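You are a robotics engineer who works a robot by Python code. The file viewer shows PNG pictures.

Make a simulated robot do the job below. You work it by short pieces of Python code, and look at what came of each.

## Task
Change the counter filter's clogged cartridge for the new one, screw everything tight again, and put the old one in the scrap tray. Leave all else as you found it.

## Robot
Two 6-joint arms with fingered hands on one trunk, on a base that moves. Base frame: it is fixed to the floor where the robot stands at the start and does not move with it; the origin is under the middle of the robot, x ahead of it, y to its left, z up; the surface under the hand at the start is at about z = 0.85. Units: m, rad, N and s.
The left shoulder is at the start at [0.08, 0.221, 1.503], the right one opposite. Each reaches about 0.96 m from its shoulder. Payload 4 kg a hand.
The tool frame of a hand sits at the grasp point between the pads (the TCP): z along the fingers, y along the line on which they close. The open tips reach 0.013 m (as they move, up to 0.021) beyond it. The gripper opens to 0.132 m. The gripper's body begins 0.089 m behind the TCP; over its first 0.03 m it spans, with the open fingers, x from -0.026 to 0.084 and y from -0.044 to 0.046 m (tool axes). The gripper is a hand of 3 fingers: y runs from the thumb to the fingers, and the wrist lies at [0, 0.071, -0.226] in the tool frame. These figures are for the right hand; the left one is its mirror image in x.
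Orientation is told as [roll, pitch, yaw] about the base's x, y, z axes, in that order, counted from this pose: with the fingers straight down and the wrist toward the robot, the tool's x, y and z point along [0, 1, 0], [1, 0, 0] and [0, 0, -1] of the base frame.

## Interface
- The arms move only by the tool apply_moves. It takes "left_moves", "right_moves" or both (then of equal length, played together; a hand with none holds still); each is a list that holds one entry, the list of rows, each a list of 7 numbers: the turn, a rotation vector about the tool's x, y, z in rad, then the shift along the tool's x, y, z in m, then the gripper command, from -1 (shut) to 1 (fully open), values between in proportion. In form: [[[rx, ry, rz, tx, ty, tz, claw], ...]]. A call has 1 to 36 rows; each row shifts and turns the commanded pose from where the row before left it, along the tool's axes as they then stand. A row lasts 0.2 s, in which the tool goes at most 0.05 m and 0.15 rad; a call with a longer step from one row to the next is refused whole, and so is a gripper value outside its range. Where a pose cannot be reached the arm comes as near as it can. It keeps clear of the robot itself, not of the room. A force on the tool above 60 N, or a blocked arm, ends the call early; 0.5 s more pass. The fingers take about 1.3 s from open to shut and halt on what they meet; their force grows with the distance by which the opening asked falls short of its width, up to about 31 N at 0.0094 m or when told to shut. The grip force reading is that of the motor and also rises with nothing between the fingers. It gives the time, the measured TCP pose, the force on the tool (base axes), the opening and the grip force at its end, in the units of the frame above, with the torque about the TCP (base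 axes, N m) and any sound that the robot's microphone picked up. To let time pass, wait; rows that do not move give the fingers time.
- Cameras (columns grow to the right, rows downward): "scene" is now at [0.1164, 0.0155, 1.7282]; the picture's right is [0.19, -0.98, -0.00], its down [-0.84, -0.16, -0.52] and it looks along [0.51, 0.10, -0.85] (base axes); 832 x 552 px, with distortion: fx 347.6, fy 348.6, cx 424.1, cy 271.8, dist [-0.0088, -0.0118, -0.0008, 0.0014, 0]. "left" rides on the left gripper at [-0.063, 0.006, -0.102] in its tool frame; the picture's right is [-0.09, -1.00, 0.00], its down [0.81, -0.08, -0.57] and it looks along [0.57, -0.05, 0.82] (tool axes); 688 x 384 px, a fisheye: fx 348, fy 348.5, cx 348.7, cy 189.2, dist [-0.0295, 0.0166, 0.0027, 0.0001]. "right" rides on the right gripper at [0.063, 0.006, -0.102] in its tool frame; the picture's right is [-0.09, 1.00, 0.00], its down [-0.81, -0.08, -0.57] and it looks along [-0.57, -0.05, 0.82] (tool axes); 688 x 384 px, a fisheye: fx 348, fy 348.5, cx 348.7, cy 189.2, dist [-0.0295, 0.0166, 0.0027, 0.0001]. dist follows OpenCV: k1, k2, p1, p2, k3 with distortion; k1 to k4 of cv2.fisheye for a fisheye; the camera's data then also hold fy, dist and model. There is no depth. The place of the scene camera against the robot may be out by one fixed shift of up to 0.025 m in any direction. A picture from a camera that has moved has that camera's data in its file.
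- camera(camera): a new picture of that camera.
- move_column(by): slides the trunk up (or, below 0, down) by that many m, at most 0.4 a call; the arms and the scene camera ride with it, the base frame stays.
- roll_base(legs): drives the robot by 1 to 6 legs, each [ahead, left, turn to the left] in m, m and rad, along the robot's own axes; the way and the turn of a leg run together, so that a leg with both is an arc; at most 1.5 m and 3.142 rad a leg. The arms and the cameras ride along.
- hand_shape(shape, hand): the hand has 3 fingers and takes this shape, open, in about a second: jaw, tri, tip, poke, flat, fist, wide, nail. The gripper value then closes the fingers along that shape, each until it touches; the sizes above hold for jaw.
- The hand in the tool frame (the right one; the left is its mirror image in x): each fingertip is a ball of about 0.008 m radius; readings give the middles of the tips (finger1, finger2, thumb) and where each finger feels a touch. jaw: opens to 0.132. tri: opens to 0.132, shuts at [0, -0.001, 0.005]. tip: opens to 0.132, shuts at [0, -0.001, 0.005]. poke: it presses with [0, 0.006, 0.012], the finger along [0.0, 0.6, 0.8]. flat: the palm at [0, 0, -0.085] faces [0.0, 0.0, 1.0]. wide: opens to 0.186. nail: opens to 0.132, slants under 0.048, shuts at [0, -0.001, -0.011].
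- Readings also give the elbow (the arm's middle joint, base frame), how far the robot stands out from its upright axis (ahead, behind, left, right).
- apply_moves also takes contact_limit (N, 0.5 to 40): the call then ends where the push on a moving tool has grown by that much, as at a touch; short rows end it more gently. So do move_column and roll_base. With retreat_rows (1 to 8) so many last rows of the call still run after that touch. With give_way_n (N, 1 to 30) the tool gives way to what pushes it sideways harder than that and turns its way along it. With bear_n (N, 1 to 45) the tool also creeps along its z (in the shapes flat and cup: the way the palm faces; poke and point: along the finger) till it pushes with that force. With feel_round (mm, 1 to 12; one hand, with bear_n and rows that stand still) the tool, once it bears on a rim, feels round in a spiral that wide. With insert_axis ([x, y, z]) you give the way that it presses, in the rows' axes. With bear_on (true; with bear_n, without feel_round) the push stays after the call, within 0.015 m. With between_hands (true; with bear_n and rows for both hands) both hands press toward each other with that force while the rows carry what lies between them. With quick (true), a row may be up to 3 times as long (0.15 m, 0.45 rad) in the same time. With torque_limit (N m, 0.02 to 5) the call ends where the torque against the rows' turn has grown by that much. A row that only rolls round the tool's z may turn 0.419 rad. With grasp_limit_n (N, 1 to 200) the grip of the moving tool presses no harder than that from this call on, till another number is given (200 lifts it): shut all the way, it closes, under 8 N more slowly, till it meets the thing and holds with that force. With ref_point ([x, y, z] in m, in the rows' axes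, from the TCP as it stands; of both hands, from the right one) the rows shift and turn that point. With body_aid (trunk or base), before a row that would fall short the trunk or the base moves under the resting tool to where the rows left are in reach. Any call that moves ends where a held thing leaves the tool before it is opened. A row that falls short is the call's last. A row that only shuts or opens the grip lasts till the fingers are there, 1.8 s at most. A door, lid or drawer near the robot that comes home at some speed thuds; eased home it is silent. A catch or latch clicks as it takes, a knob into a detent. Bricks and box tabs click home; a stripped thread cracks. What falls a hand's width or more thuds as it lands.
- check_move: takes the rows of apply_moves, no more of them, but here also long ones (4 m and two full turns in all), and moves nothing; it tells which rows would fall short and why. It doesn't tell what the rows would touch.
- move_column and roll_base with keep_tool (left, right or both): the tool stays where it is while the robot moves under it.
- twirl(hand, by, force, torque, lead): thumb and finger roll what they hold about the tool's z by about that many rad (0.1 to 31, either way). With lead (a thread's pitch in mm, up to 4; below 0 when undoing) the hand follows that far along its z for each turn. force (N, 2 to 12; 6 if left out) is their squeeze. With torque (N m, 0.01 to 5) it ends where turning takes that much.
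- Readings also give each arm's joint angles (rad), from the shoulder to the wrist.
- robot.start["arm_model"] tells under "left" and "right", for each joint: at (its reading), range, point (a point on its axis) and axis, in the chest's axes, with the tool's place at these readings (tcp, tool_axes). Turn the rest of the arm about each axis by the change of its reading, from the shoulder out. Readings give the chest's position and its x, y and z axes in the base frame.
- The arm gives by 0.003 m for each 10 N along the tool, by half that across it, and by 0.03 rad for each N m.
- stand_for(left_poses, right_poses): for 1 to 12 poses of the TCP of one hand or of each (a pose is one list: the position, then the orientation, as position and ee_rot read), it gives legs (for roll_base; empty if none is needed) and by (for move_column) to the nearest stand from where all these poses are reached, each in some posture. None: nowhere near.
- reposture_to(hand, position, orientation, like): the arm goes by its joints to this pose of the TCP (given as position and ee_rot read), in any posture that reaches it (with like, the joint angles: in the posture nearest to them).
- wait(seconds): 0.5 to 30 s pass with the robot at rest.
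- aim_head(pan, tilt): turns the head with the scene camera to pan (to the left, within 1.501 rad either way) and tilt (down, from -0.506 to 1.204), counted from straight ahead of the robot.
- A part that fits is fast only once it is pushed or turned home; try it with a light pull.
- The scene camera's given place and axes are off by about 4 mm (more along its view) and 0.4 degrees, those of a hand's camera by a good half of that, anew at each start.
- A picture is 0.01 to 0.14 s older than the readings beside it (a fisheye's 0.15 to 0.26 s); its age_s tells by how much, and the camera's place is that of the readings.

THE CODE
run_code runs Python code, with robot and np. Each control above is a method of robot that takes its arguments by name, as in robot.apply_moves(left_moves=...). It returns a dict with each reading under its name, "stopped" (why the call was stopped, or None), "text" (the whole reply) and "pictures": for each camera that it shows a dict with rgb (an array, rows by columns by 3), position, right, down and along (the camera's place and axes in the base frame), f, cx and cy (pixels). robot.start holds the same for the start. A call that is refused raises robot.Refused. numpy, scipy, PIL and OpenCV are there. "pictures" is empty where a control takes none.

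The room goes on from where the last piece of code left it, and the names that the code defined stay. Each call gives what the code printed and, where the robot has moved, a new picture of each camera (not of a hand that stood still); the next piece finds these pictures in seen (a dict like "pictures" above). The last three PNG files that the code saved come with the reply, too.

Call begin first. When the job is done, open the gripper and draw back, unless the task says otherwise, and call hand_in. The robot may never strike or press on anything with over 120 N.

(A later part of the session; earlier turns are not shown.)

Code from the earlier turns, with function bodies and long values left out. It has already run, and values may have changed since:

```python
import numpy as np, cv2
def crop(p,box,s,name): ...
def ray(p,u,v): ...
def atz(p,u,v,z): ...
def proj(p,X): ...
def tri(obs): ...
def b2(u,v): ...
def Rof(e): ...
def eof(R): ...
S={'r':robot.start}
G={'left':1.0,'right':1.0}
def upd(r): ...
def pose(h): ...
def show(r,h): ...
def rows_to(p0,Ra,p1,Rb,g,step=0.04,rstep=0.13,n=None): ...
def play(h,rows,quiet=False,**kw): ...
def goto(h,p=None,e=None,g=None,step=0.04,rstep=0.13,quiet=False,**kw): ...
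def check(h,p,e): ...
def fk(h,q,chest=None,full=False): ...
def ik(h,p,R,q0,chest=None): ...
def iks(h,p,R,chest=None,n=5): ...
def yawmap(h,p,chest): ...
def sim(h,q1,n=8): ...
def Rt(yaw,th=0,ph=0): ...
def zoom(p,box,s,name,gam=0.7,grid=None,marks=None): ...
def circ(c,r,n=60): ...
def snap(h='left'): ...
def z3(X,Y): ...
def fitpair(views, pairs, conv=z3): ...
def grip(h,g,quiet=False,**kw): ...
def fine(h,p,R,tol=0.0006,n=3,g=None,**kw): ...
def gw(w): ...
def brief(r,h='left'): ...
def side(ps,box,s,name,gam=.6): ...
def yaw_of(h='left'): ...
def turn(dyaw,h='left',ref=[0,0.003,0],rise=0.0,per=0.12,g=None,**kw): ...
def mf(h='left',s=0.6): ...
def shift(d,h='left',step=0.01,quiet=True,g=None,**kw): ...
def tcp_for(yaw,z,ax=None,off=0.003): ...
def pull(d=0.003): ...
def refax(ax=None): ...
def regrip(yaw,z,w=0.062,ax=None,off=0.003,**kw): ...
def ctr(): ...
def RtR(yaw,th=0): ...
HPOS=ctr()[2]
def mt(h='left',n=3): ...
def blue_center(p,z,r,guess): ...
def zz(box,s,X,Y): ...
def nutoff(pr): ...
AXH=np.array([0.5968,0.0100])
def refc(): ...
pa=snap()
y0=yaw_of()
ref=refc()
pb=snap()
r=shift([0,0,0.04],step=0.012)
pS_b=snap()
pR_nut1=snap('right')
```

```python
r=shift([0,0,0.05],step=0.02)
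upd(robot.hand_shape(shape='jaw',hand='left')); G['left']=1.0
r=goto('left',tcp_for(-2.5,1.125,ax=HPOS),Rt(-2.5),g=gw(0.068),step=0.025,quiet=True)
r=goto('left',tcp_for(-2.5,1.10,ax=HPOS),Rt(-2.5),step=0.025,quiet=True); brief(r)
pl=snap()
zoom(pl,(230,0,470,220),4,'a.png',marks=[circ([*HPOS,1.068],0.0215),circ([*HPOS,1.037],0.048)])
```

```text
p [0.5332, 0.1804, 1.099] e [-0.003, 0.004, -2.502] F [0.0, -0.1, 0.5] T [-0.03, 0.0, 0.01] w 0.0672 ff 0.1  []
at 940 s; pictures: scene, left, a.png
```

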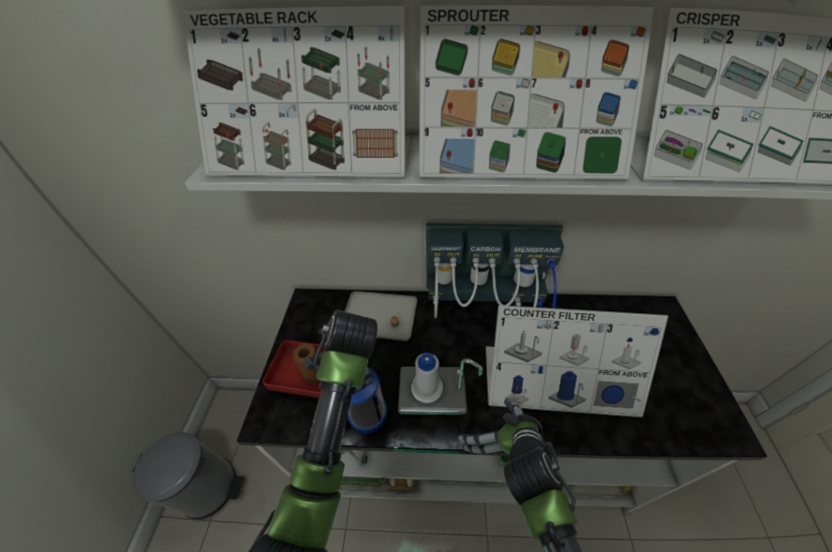

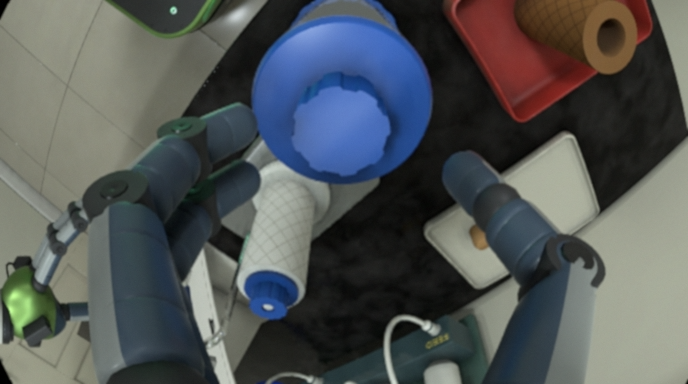

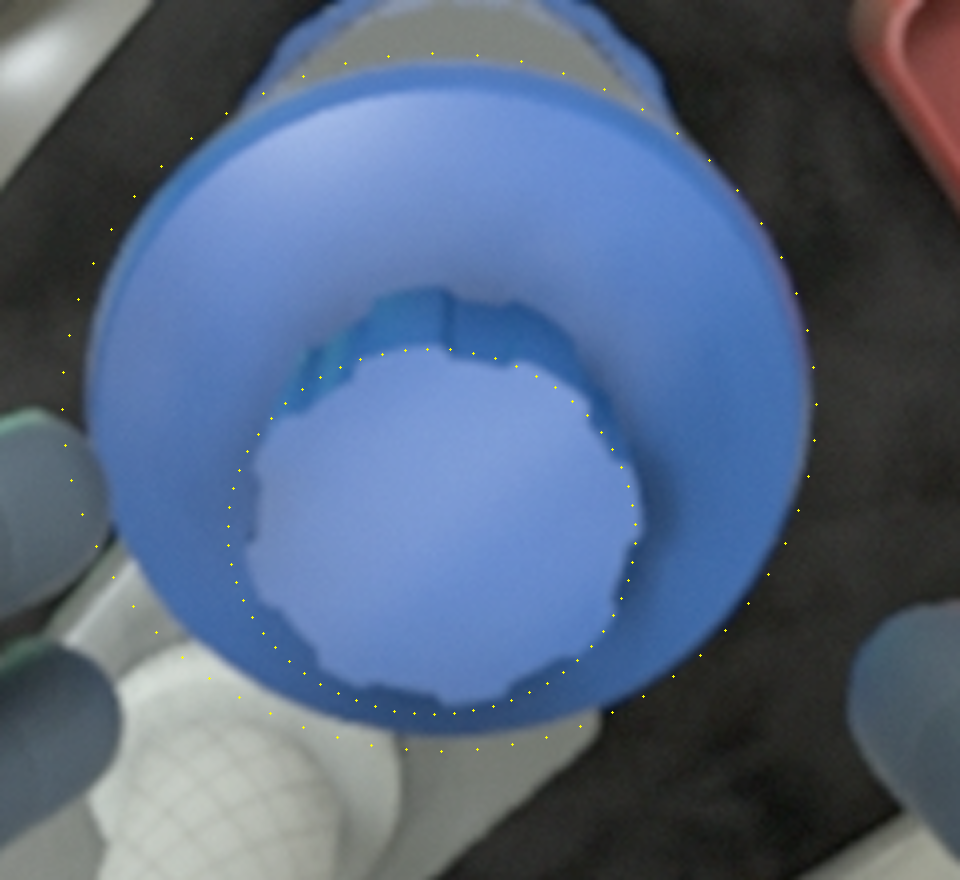

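```python
r=shift([-0.0005,-0.0005,1.0565-pose('left')[0][2]],step=0.01,contact_limit=5); brief(r)
r=grip('left',-1,quiet=True,grasp_limit_n=200); r=upd(robot.wait(seconds=0.8)); brief(r); print(ctr(),r.get('left_touch'),r['left_mean force'])
HGRIP=pose('left')
r=shift([0,0,0.02],step=0.005); brief(r); print(mf())
r=goto('left',[0.535,0.175,1.268],Rt(-2.6),step=0.02,quiet=True); brief(r)
m=ctr()[0]; off=(Rt(-2.55)@np.r_[m,0])[:2]
r=goto('left',np.r_[AXH-off,1.268],Rt(-2.55),step=0.015,quiet=True); brief(r); print(ctr())
pr=snap('right'); zoom(pr,(290,220,490,384),5,'a.png')
```

```text
p [0.5315, 0.1793, 1.0532] e [-0.005, 0.005, -2.502] F [-0.8, 0.2, 0.3] T [0.03, 0.0, -0.02] w 0.0672 ff 0.0  []
p [0.5315, 0.1789, 1.0535] e [-0.003, 0.005, -2.502] F [0.2, -0.2, 0.3] T [0.01, 0.01, -0.01] w 0.0371 ff 30.8  []
(array([0.0035, 0.0023]), np.float64(0.019439218092735206), array([0.5317, 0.1748])) [[-0.0079, 0.0204, 0.0054], [0.01, 0.0227, 0.0043], [0.0012, -0.0188, 0.0028]] [0.14, 0.02, 0.07]
p [0.5318, 0.1777, 1.076] e [-0.005, 0.005, -2.502] F [-0.8, 0.2, -3.2] T [0.01, -0.02, 0.0] w 0.0371 ff 30.4  []
[-0.2   0.24 -2.4 ]
p [0.532, 0.1757, 1.267] e [-0.002, -0.003, -2.601] F [0.2, -0.1, -2.0] T [-0.02, -0.01, 0.01] w 0.0371 ff 31.6  []
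p [0.5981, 0.0142, 1.2698] e [0.006, -0.004, -2.549] F [0.0, 0.1, -2.7] T [-0.02, -0.02, 0.02] w 0.0369 ff 30.9  []
(array([0.0034, 0.0029]), np.float64(0.01888175561385402), array([0.5976, 0.0098]))
at 954 s; pictures: scene, left, a.png
```

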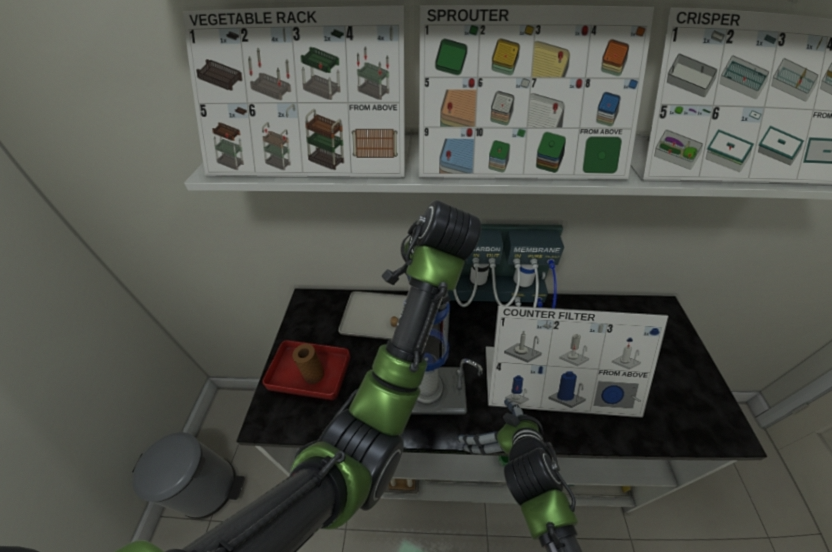

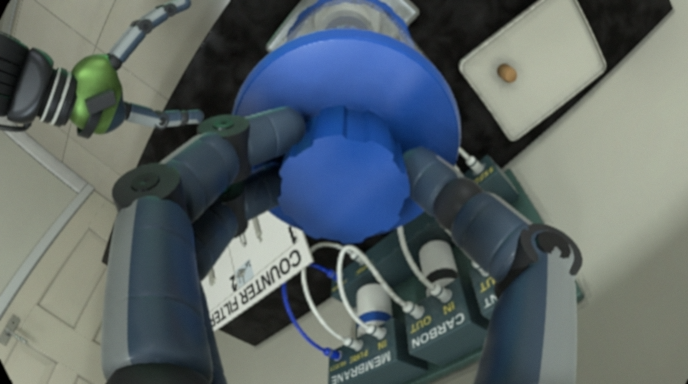

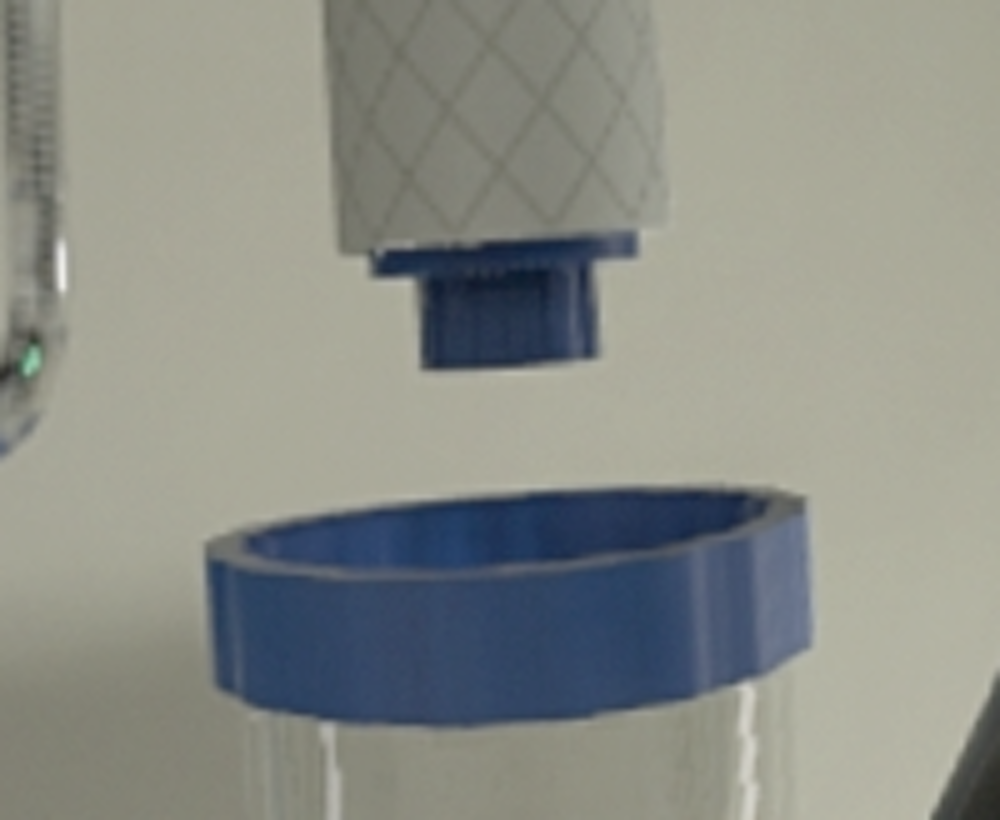

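```python
r=shift([-0.001,0.001,-0.12],step=0.008,contact_limit=3.5); brief(r)
r=shift([0,0,1.103-pose('left')[0][2]],step=0.005,contact_limit=3.5); brief(r); print(ctr())
prA=snap('right'); plA=snap()
zoom(prA,(300,70,470,200),6,'a.png')
zoom(prA,(300,70,470,384),3,'b.png')
```

```text
p [0.5996, 0.0135, 1.1505] e [0.006, -0.004, -2.549] F [-0.2, -0.5, -1.2] T [0.0, 0.02, 0.02] w 0.0369 ff 31.0  []
p [0.5993, 0.016, 1.104] e [0.006, -0.005, -2.549] F [0.3, -0.5, -2.3] T [0.01, -0.02, 0.0] w 0.0369 ff 31.3  []
(array([0.0039, 0.0021]), np.float64(0.019461711217305732), array([0.5998, 0.0116]))
at 963 s; pictures: scene, left, a.png, b.png
```

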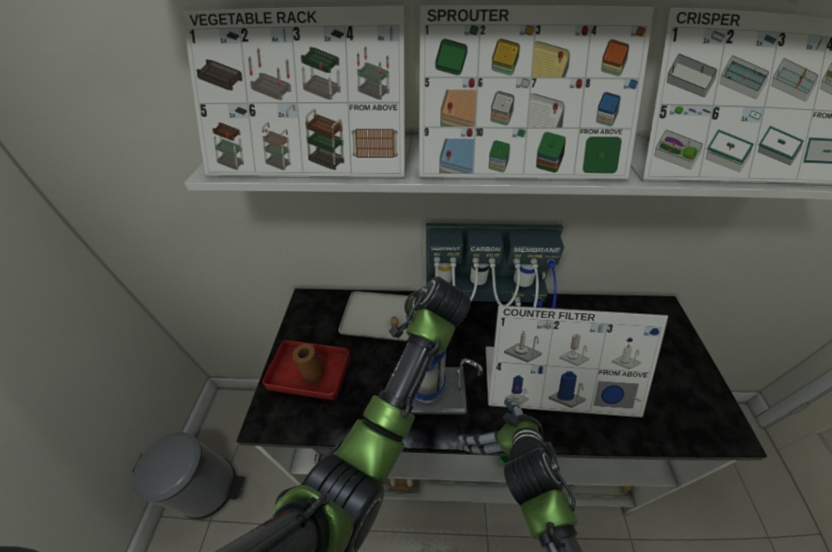

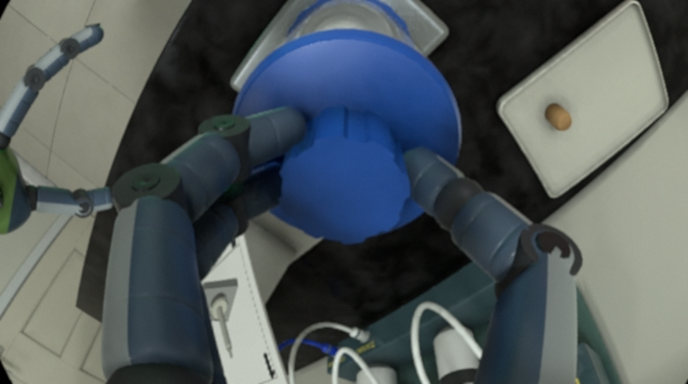

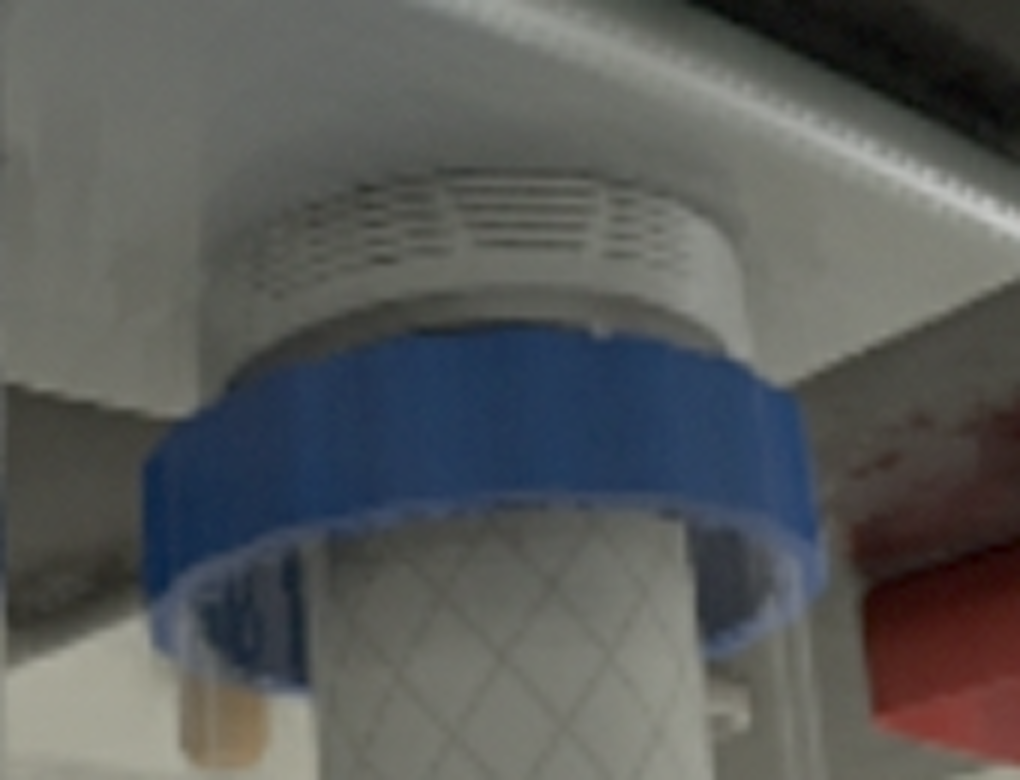

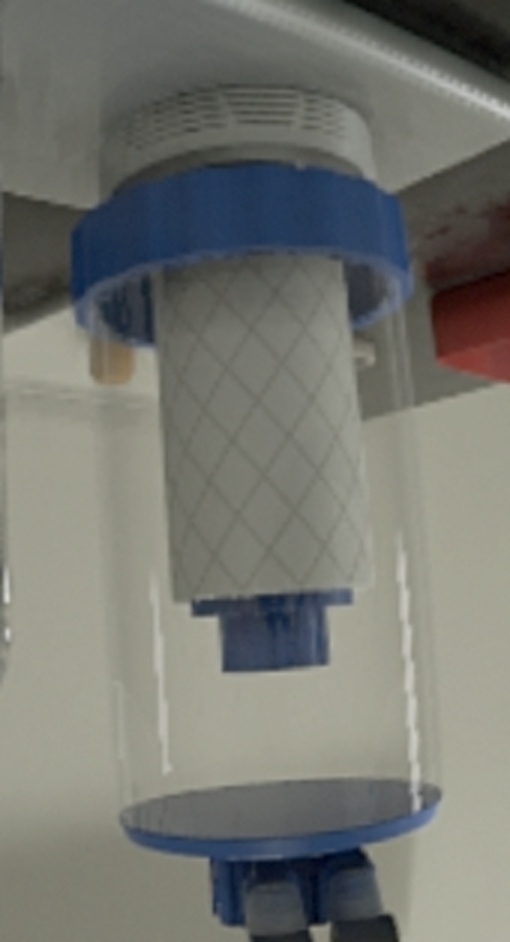

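```python
zoom(plA,(260,0,440,70),7,'a.png',marks=[circ([*AXH,0.888],0.0445,90),circ([*AXH,0.898],0.0545,90),circ([*AXH,0.923],0.0545,90)])
zoom(plA,(260,0,440,70),7,'b.png',gam=0.9)
```

```text
at 963 s; pictures: a.png, b.png
```

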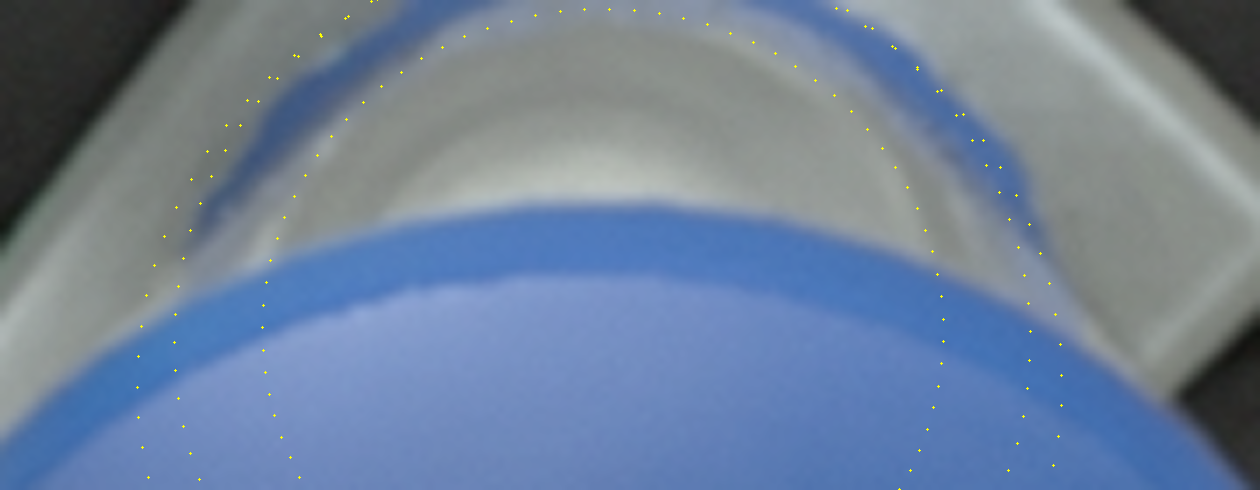

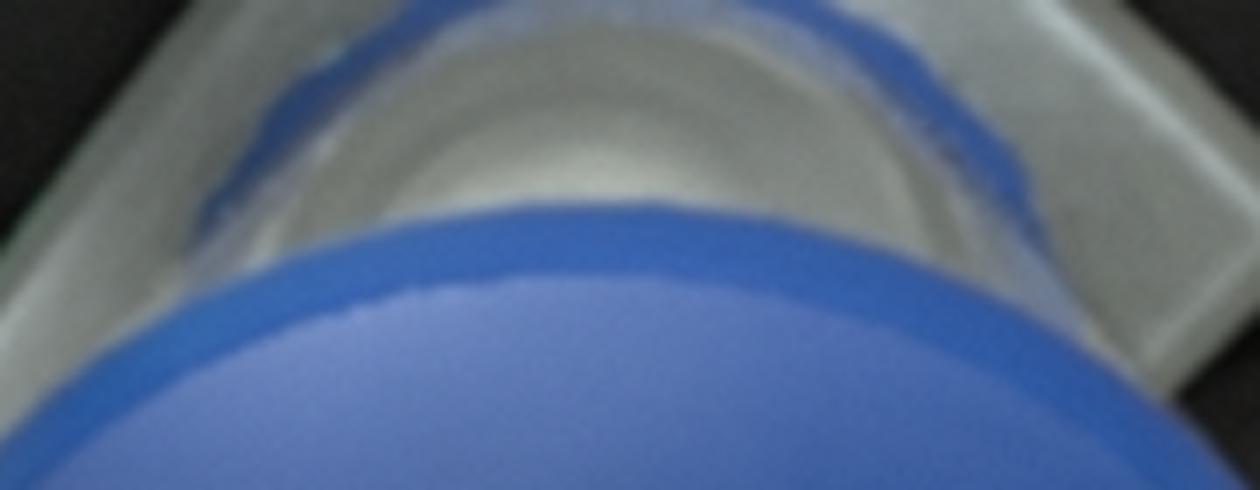

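```python
r=shift([-0.003,-0.0012,-0.003],step=0.003,contact_limit=3); brief(r); print(ctr())
r=shift([0,0,-0.022],step=0.001,contact_limit=3); brief(r); print(mf(),ctr())
prA=snap('right'); plA=snap()
zoom(prA,(300,70,470,200),6,'a.png')
zoom(plA,(260,0,440,70),7,'b.png',gam=0.9)
```

```text
p [0.5966, 0.0131, 1.0993] e [0.006, -0.004, -2.549] F [-0.5, 0.0, -1.7] T [0.02, 0.01, 0.0] w 0.0369 ff 30.7  []
(array([0.0039, 0.0021]), np.float64(0.019461711217305732), array([0.5971, 0.0087]))
position [0.5959, 0.0138, 1.0852] | ee_rot [0.006, -0.005, -2.547] | force [2.1, 0.6, -3.4] | wrist_torque [-0.02, 0.02, -0.02] | width 0.037 | finger_force 30.6 | touch [[-0.0081, 0.02, 0.0046], [0.01, 0.0225, 0.0052], [0.0013, -0.0185, 0.0033]] | joint angles [-0.496, 0.396, 0.0, 1.471, -0.6, -1.504, -2.126] | stopped: stopped in row 17 (left hand): the force on the tool changed by as much as was asked; the commanded pose now lies on the row's line, as far along as the tool got
   > left joints allow a turn about the tool's z of: [0.698, -0.873]
   > stopped in row 17 (left hand): the force on the tool changed by as much as was asked; the commanded pose now lies on the row's line, as far along as the tool got
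p [0.5959, 0.0138, 1.0852] e [0.006, -0.005, -2.547] F [2.1, 0.6, -3.4] T [-0.02, 0.02, -0.02] w 0.037 ff 30.6 stopped in row 17 (left hand): the force on the tool changed by as much as was asked; the commanded pose now lies on the row's line, as far along as the tool got []
[ 2.09  1.6  -2.97] (array([0.0039, 0.0021]), np.float64(0.019461711217305732), array([0.5963, 0.0094]))
at 969 s; pictures: scene, left, a.png, b.png
```

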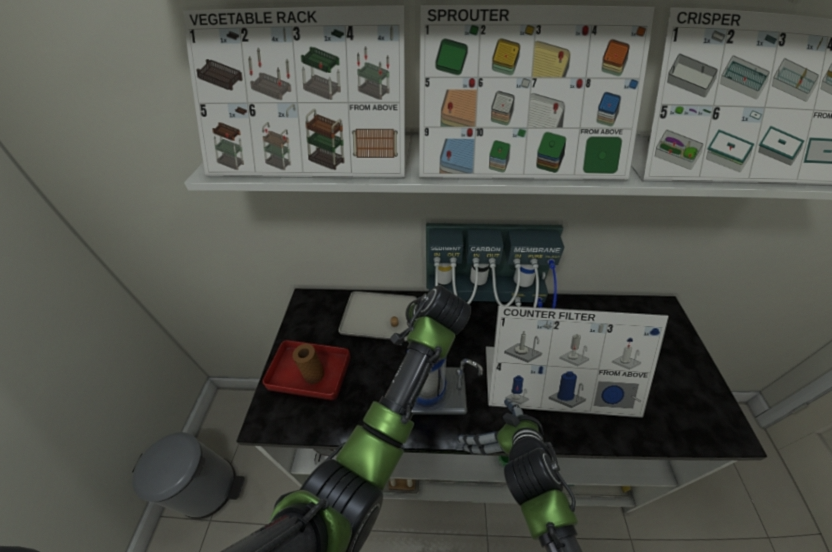

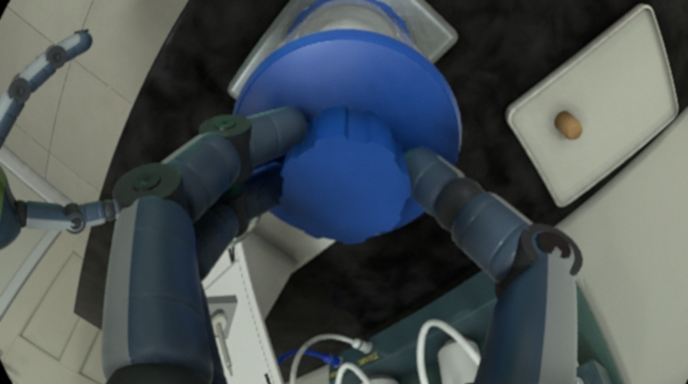

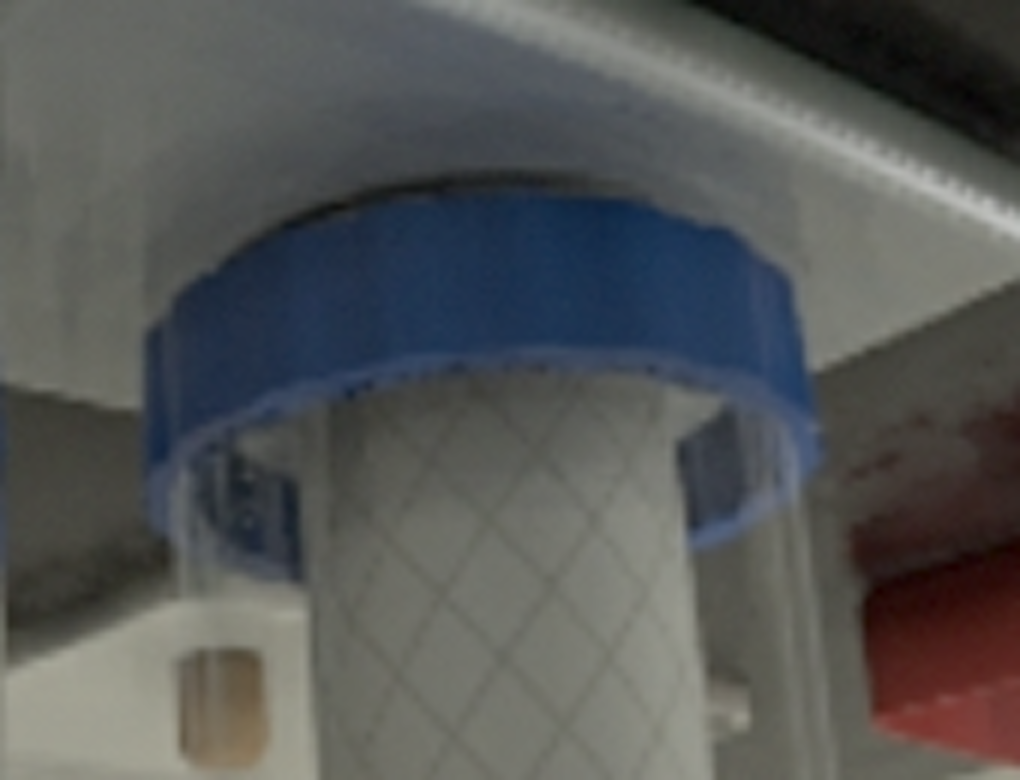

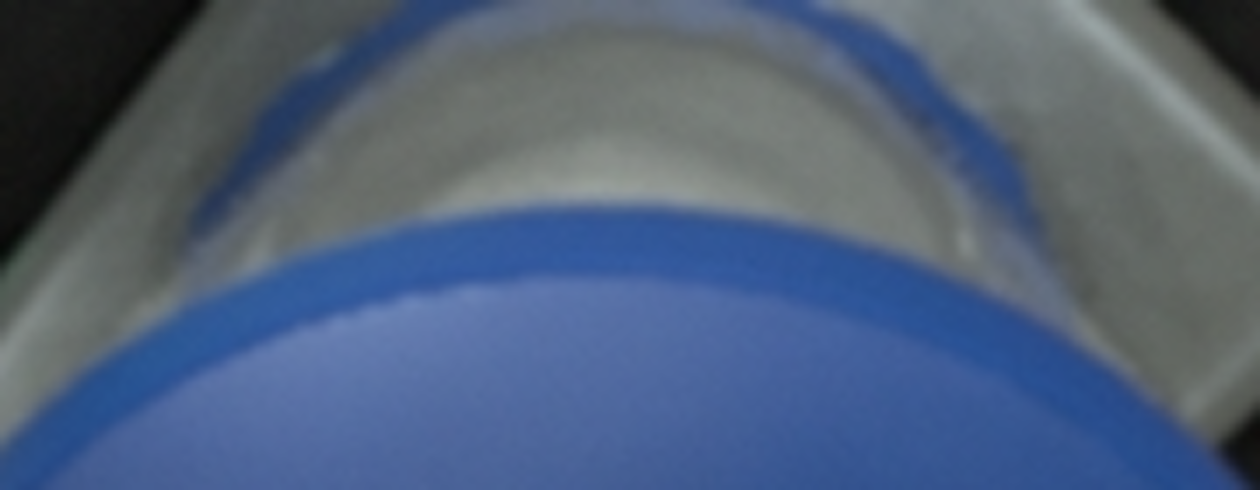

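```python
ref=refc()
r=shift([0.0004,0.0003,0])
r=play('left',[[0,0,0,0,0,0,-1]]*5,quiet=True,bear_n=4); brief(r)
y0=yaw_of()
r=turn(-3.25-y0,ref=ref,per=0.06,bear_n=4,torque_limit=0.3); brief(r)
th=y0-yaw_of(); print(th,mf())
pull(0.005)
prA=snap('right'); zoom(prA,(300,70,470,384),3,'a.png')
```

```text
p [0.5957, 0.0137, 1.085] e [0.006, -0.002, -2.548] F [-0.9, 1.1, 2.5] T [0.0, -0.07, -0.04] w 0.0365 ff 30.9  []
p [0.5973, 0.014, 1.0833] e [0.002, -0.002, 3.031] F [1.5, 1.0, 0.3] T [0.0, -0.03, 0.06] w 0.0367 ff 30.8  []
0.704185307179586 [ 1.    1.19 -0.21]
  pull: F [ 0.57  1.04 -0.23] -> [-0.83 -1.05 -8.38] dz 0.0005
at 977 s; pictures: scene, left, a.png
```

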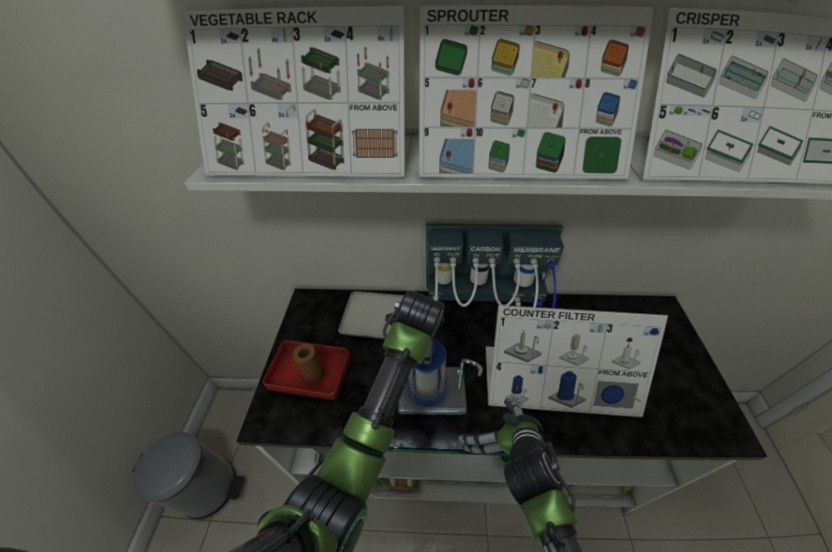

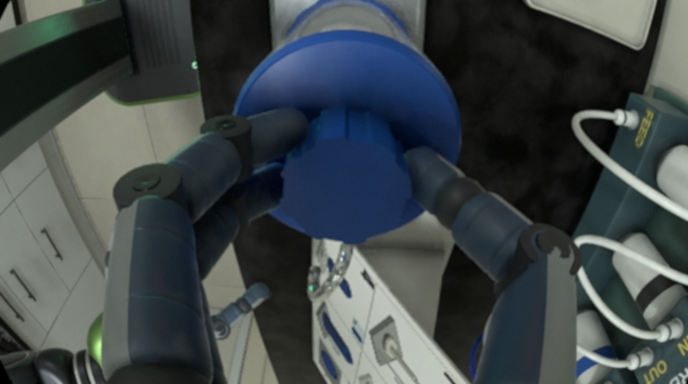

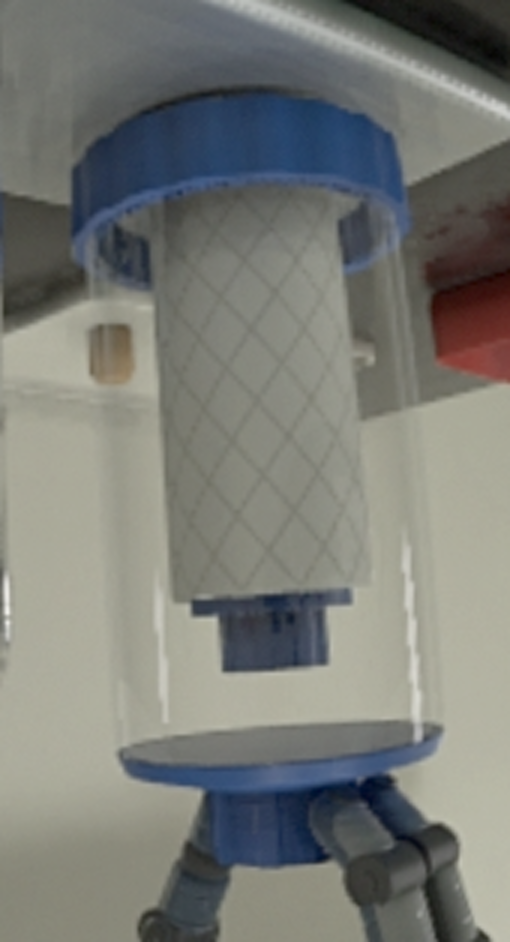

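```python
def ctr_avg(n=2):
    ms=[];ws=[]
    for i in range(n):
        upd(robot.wait(seconds=0.5)); c=ctr(); ms.append(c[0]); ws.append(c[2])
    return np.mean(ms,0),np.mean(ws,0)
AXH=np.array([0.5962,0.0102])
done=False
for k in range(6):
    r=regrip(-1.78,1.087-th*0.00062); m,w=ctr_avg(); AXH=0.7*AXH+0.3*w
    ra=np.array(refax()[:2]); ref=[*map(float,0.5*(m+ra)),0]
    y0=yaw_of(); r=turn(-3.25-y0,ref=ref,rise=-0.0014,per=0.1,torque_limit=0.2); th+=y0-yaw_of()
    print(round(th,2),m,w,end=' '); brief(r)
    if r['stopped']: done=True; break
prB=snap('right'); side([prA,prB],(300,70,470,384),3,'a.png')
```

```text
2.17 [-0.0014  0.0049] [0.5949 0.0092] p [0.6004, 0.008, 1.0858] e [-0.001, 0.004, 3.035] F [2.2, 1.3, -0.3] T [0.02, 0.16, 0.07] w 0.0382 ff 31.3  []
3.63 [0.0001 0.0023] [0.5965 0.0101] p [0.5985, 0.0094, 1.083] e [0.007, -0.006, 3.04] F [-0.9, 1.0, -0.1] T [0.01, 0.19, 0.02] w 0.0377 ff 31.0  []
5.08 [0.0026 0.0038] [0.5968 0.0099] p [0.6012, 0.0116, 1.0838] e [-0.003, -0.002, 3.043] F [-4.4, -3.6, 0.5] T [0.01, 0.15, 0.05] w 0.037 ff 31.1  []
6.53 [-0.0004  0.0039] [0.5948 0.0093] p [0.6007, 0.0093, 1.0819] e [0.001, -0.007, 3.042] F [-3.9, -1.6, -0.1] T [0.0, 0.15, 0.05] w 0.0377 ff 31.5  []
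7.99 [0.0011 0.0028] [0.5972 0.0105] p [0.6002, 0.0097, 1.0825] e [0.005, -0.001, 3.04] F [-4.3, 0.2, 1.1] T [-0.02, 0.21, 0.08] w 0.0379 ff 30.5  []
9.45 [-0.0011  0.0035] [0.5958 0.0091] p [0.5976, 0.0079, 1.0809] e [-0.005, 0.0, 3.037] F [1.5, 0.5, 0.6] T [0.02, 0.1, 0.06] w 0.0363 ff 31.0  []
at 1049 s; pictures: scene, left, a.png
```

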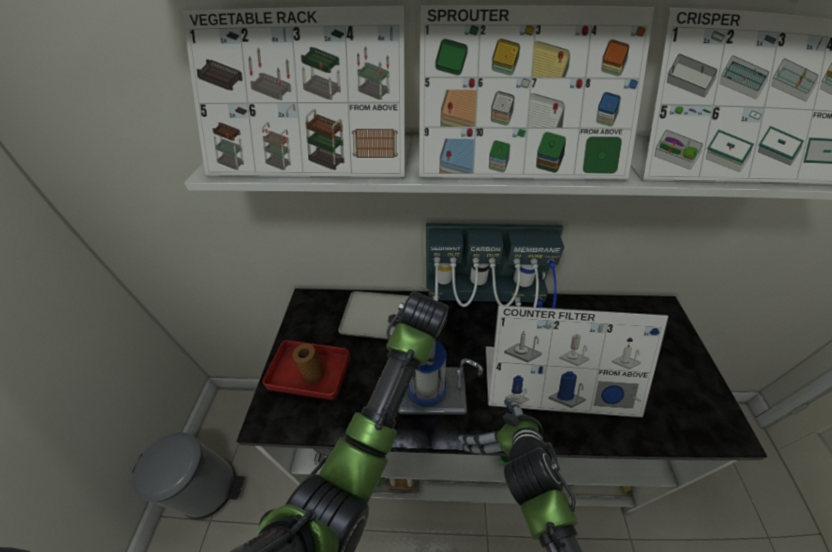

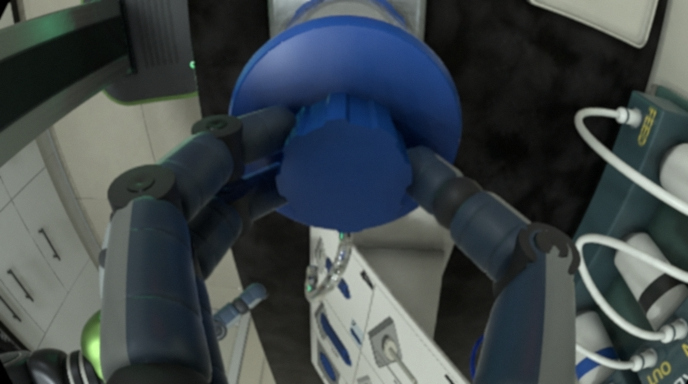

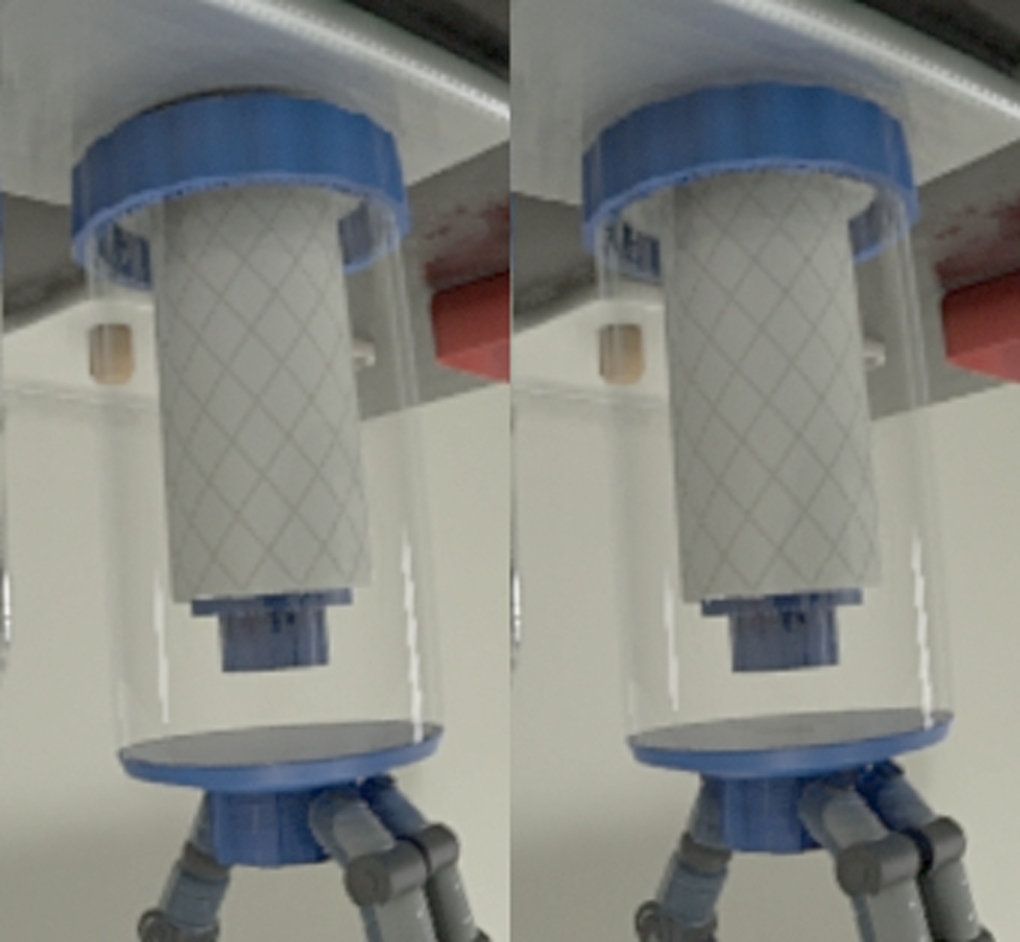

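```python
for k in range(8):
    r=regrip(-1.78,1.0855-th*0.00048); m,w=ctr_avg(); AXH=0.7*AXH+0.3*w
    ra=np.array(refax()[:2]); ref=[*map(float,0.5*(m+ra)),0]
    y0=yaw_of(); r=turn(-3.25-y0,ref=ref,rise=-0.0014,per=0.1 if th<15 else 0.05,torque_limit=0.2); th+=y0-yaw_of()
    print(round(th,2),m,w,end=' '); brief(r)
    if r['stopped']: done=True; break
prC=snap('right'); side([prB,prC],(240,20,490,384),2.5,'a.png')
```

```text
10.91 [-0.0005  0.0025] [0.5964 0.0097] p [0.5977, 0.0088, 1.0808] e [-0.001, -0.003, 3.038] F [-0.4, -1.3, -0.9] T [0.0, 0.11, 0.07] w 0.0377 ff 31.0  []
12.37 [0.     0.0033] [0.5968 0.0096] p [0.5984, 0.0081, 1.0764] e [0.002, -0.008, 3.036] F [-1.0, 0.7, 0.3] T [0.0, 0.08, 0.04] w 0.0371 ff 31.2  []
13.83 [0.0005 0.0031] [0.5966 0.0093] p [0.5992, 0.011, 1.0784] e [-0.003, -0.002, 3.038] F [-4.9, 1.8, -0.1] T [0.02, 0.12, 0.04] w 0.0377 ff 31.1  []
15.29 [0.0008 0.0021] [0.5963 0.0097] p [0.5991, 0.01, 1.0769] e [-0.002, 0.004, 3.042] F [-1.7, -2.0, -0.9] T [0.01, 0.16, 0.07] w 0.036 ff 30.8  []
16.75 [-0.0015  0.003 ] [0.5951 0.009 ] p [0.5985, 0.0093, 1.0772] e [-0.003, -0.001, 3.036] F [-0.3, -0.9, -0.4] T [0.0, 0.15, 0.08] w 0.0352 ff 31.3  []
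18.21 [0.0003 0.0021] [0.5962 0.0099] p [0.5984, 0.0104, 1.0748] e [0.002, -0.007, 3.037] F [-0.8, 0.9, -0.1] T [0.07, 0.1, 0.02] w 0.036 ff 31.0  []
position [0.5974, 0.0125, 1.0747] | ee_rot [-0.002, -0.001, -2.182] | force [-0.3, 1.7, -0.3] | wrist_torque [-0.05, 0.03, 0.05] | width 0.0364 | finger_force 30.9 | touch [[-0.0092, 0.0224, 0.0043], [0.0089, 0.0226, 0.0051], [-0.0014, -0.0196, 0.0024]] | joint angles [-0.517, 0.476, 0.0, 1.316, -0.7, -1.677, -1.791] | stopped: stopped in row 9 (left hand): the torque grew by the amount asked; the commanded pose is now the measured one
   > left joints allow a turn about the tool's z of: [1.222, -0.524]
   > stopped in row 9 (left hand): the torque grew by the amount asked; the commanded pose is now the measured one
18.61 [-0.0009  0.0022] [0.5948 0.011 ] p [0.5974, 0.0125, 1.0747] e [-0.002, -0.001, -2.182] F [-0.3, 1.7, -0.3] T [-0.05, 0.03, 0.05] w 0.0364 ff 30.9 stopped in row 9 (left hand): the torque grew by the amount asked; the commanded pose is now the measured one []
at 1131 s; pictures: scene, left, a.png
```

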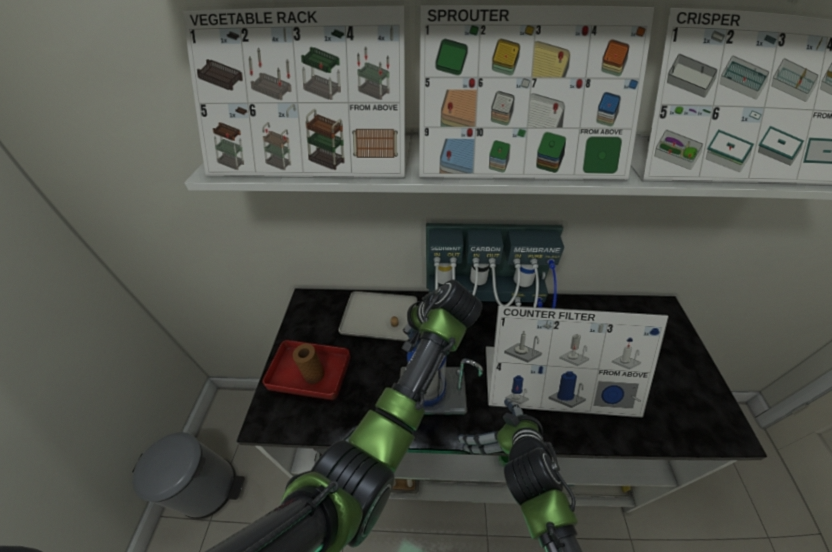

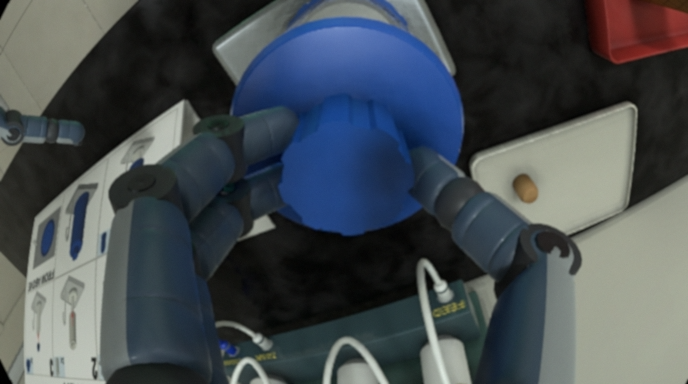

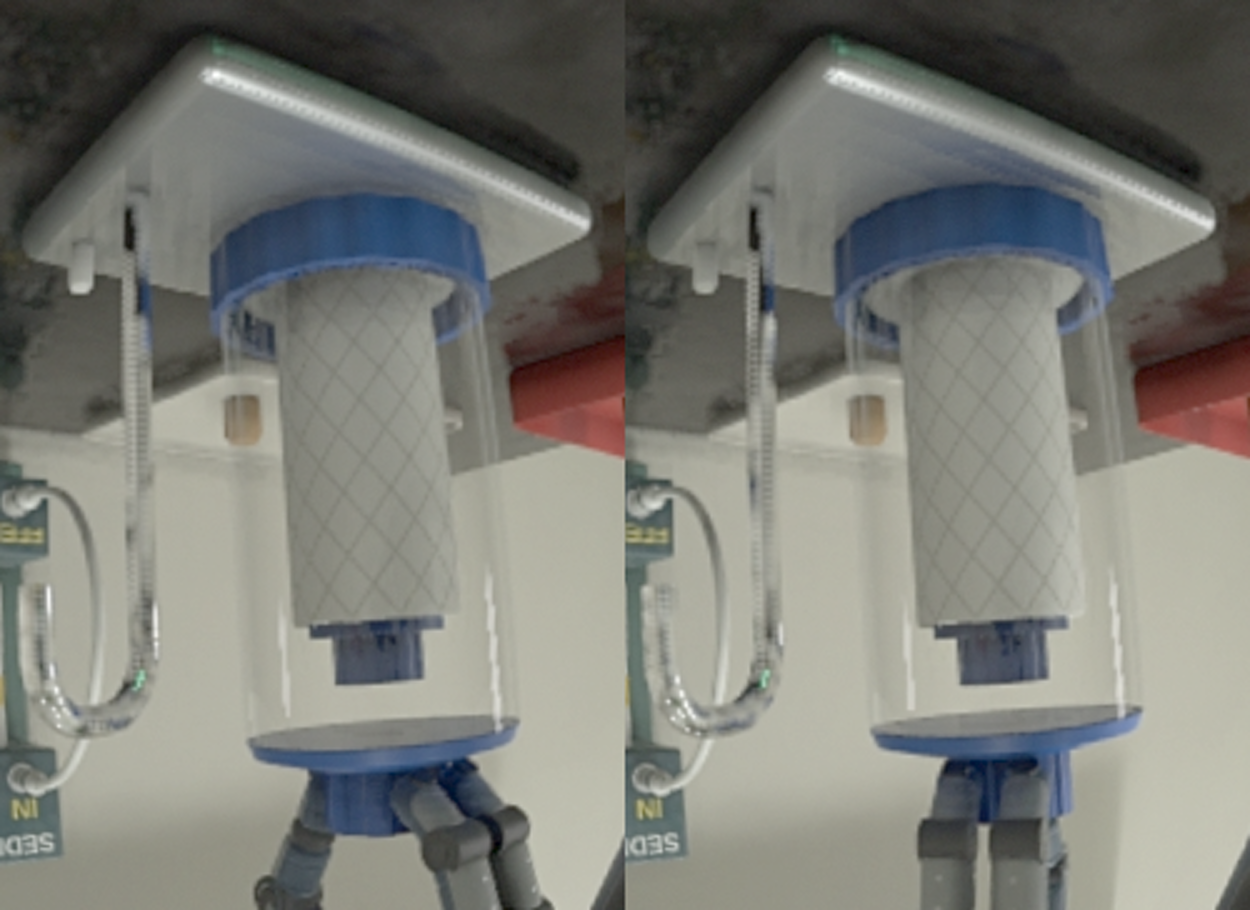

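```python
pa=snap(); y0=yaw_of()
def extra(r): return [l for l in r['text'].split('\n') if not l.startswith(('left','right','clock','trunk','robot x','stands','chest','head'))]
for j in range(9):
    r=turn(-0.05,ref=ref,per=0.025,rise=-0.0002); T0=r['left_wrist_torque']; T=mt(n=2); print(round(y0-yaw_of(),3),T0[2],T,S['r']['left_mean force'],extra(r))
    if T[2]>0.55: break
pb=snap(); side([pa,pb],(260,80,430,250),4,'a.png')
prD=snap('right'); side([prC,prD],(240,20,490,200),3,'b.png')
```

```text
0.043 0.23 [-0.07   0.065  0.21 ] [-3.0, 1.77, 0.09] []
0.091 0.26 [-0.025  0.02   0.3  ] [0.62, 2.04, 3.13] []
0.138 0.35 [-0.065  0.025  0.335] [0.21, 1.58, 2.1] []
0.19 0.36 [-0.09   0.03   0.375] [0.35, -0.87, 2.42] []
0.236 0.43 [-0.05   0.005  0.43 ] [2.28, 0.56, 2.76] []
0.289 0.45 [-0.05  0.04  0.44] [-0.33, -1.25, 2.47] []
0.338 0.45 [-0.01   0.015  0.455] [0.05, -1.52, 2.0] []
0.385 0.66 [ 0.   -0.01  0.61] [-0.34, -1.7, 4.11] []
at 1146 s; pictures: scene, left, a.png, b.png
```

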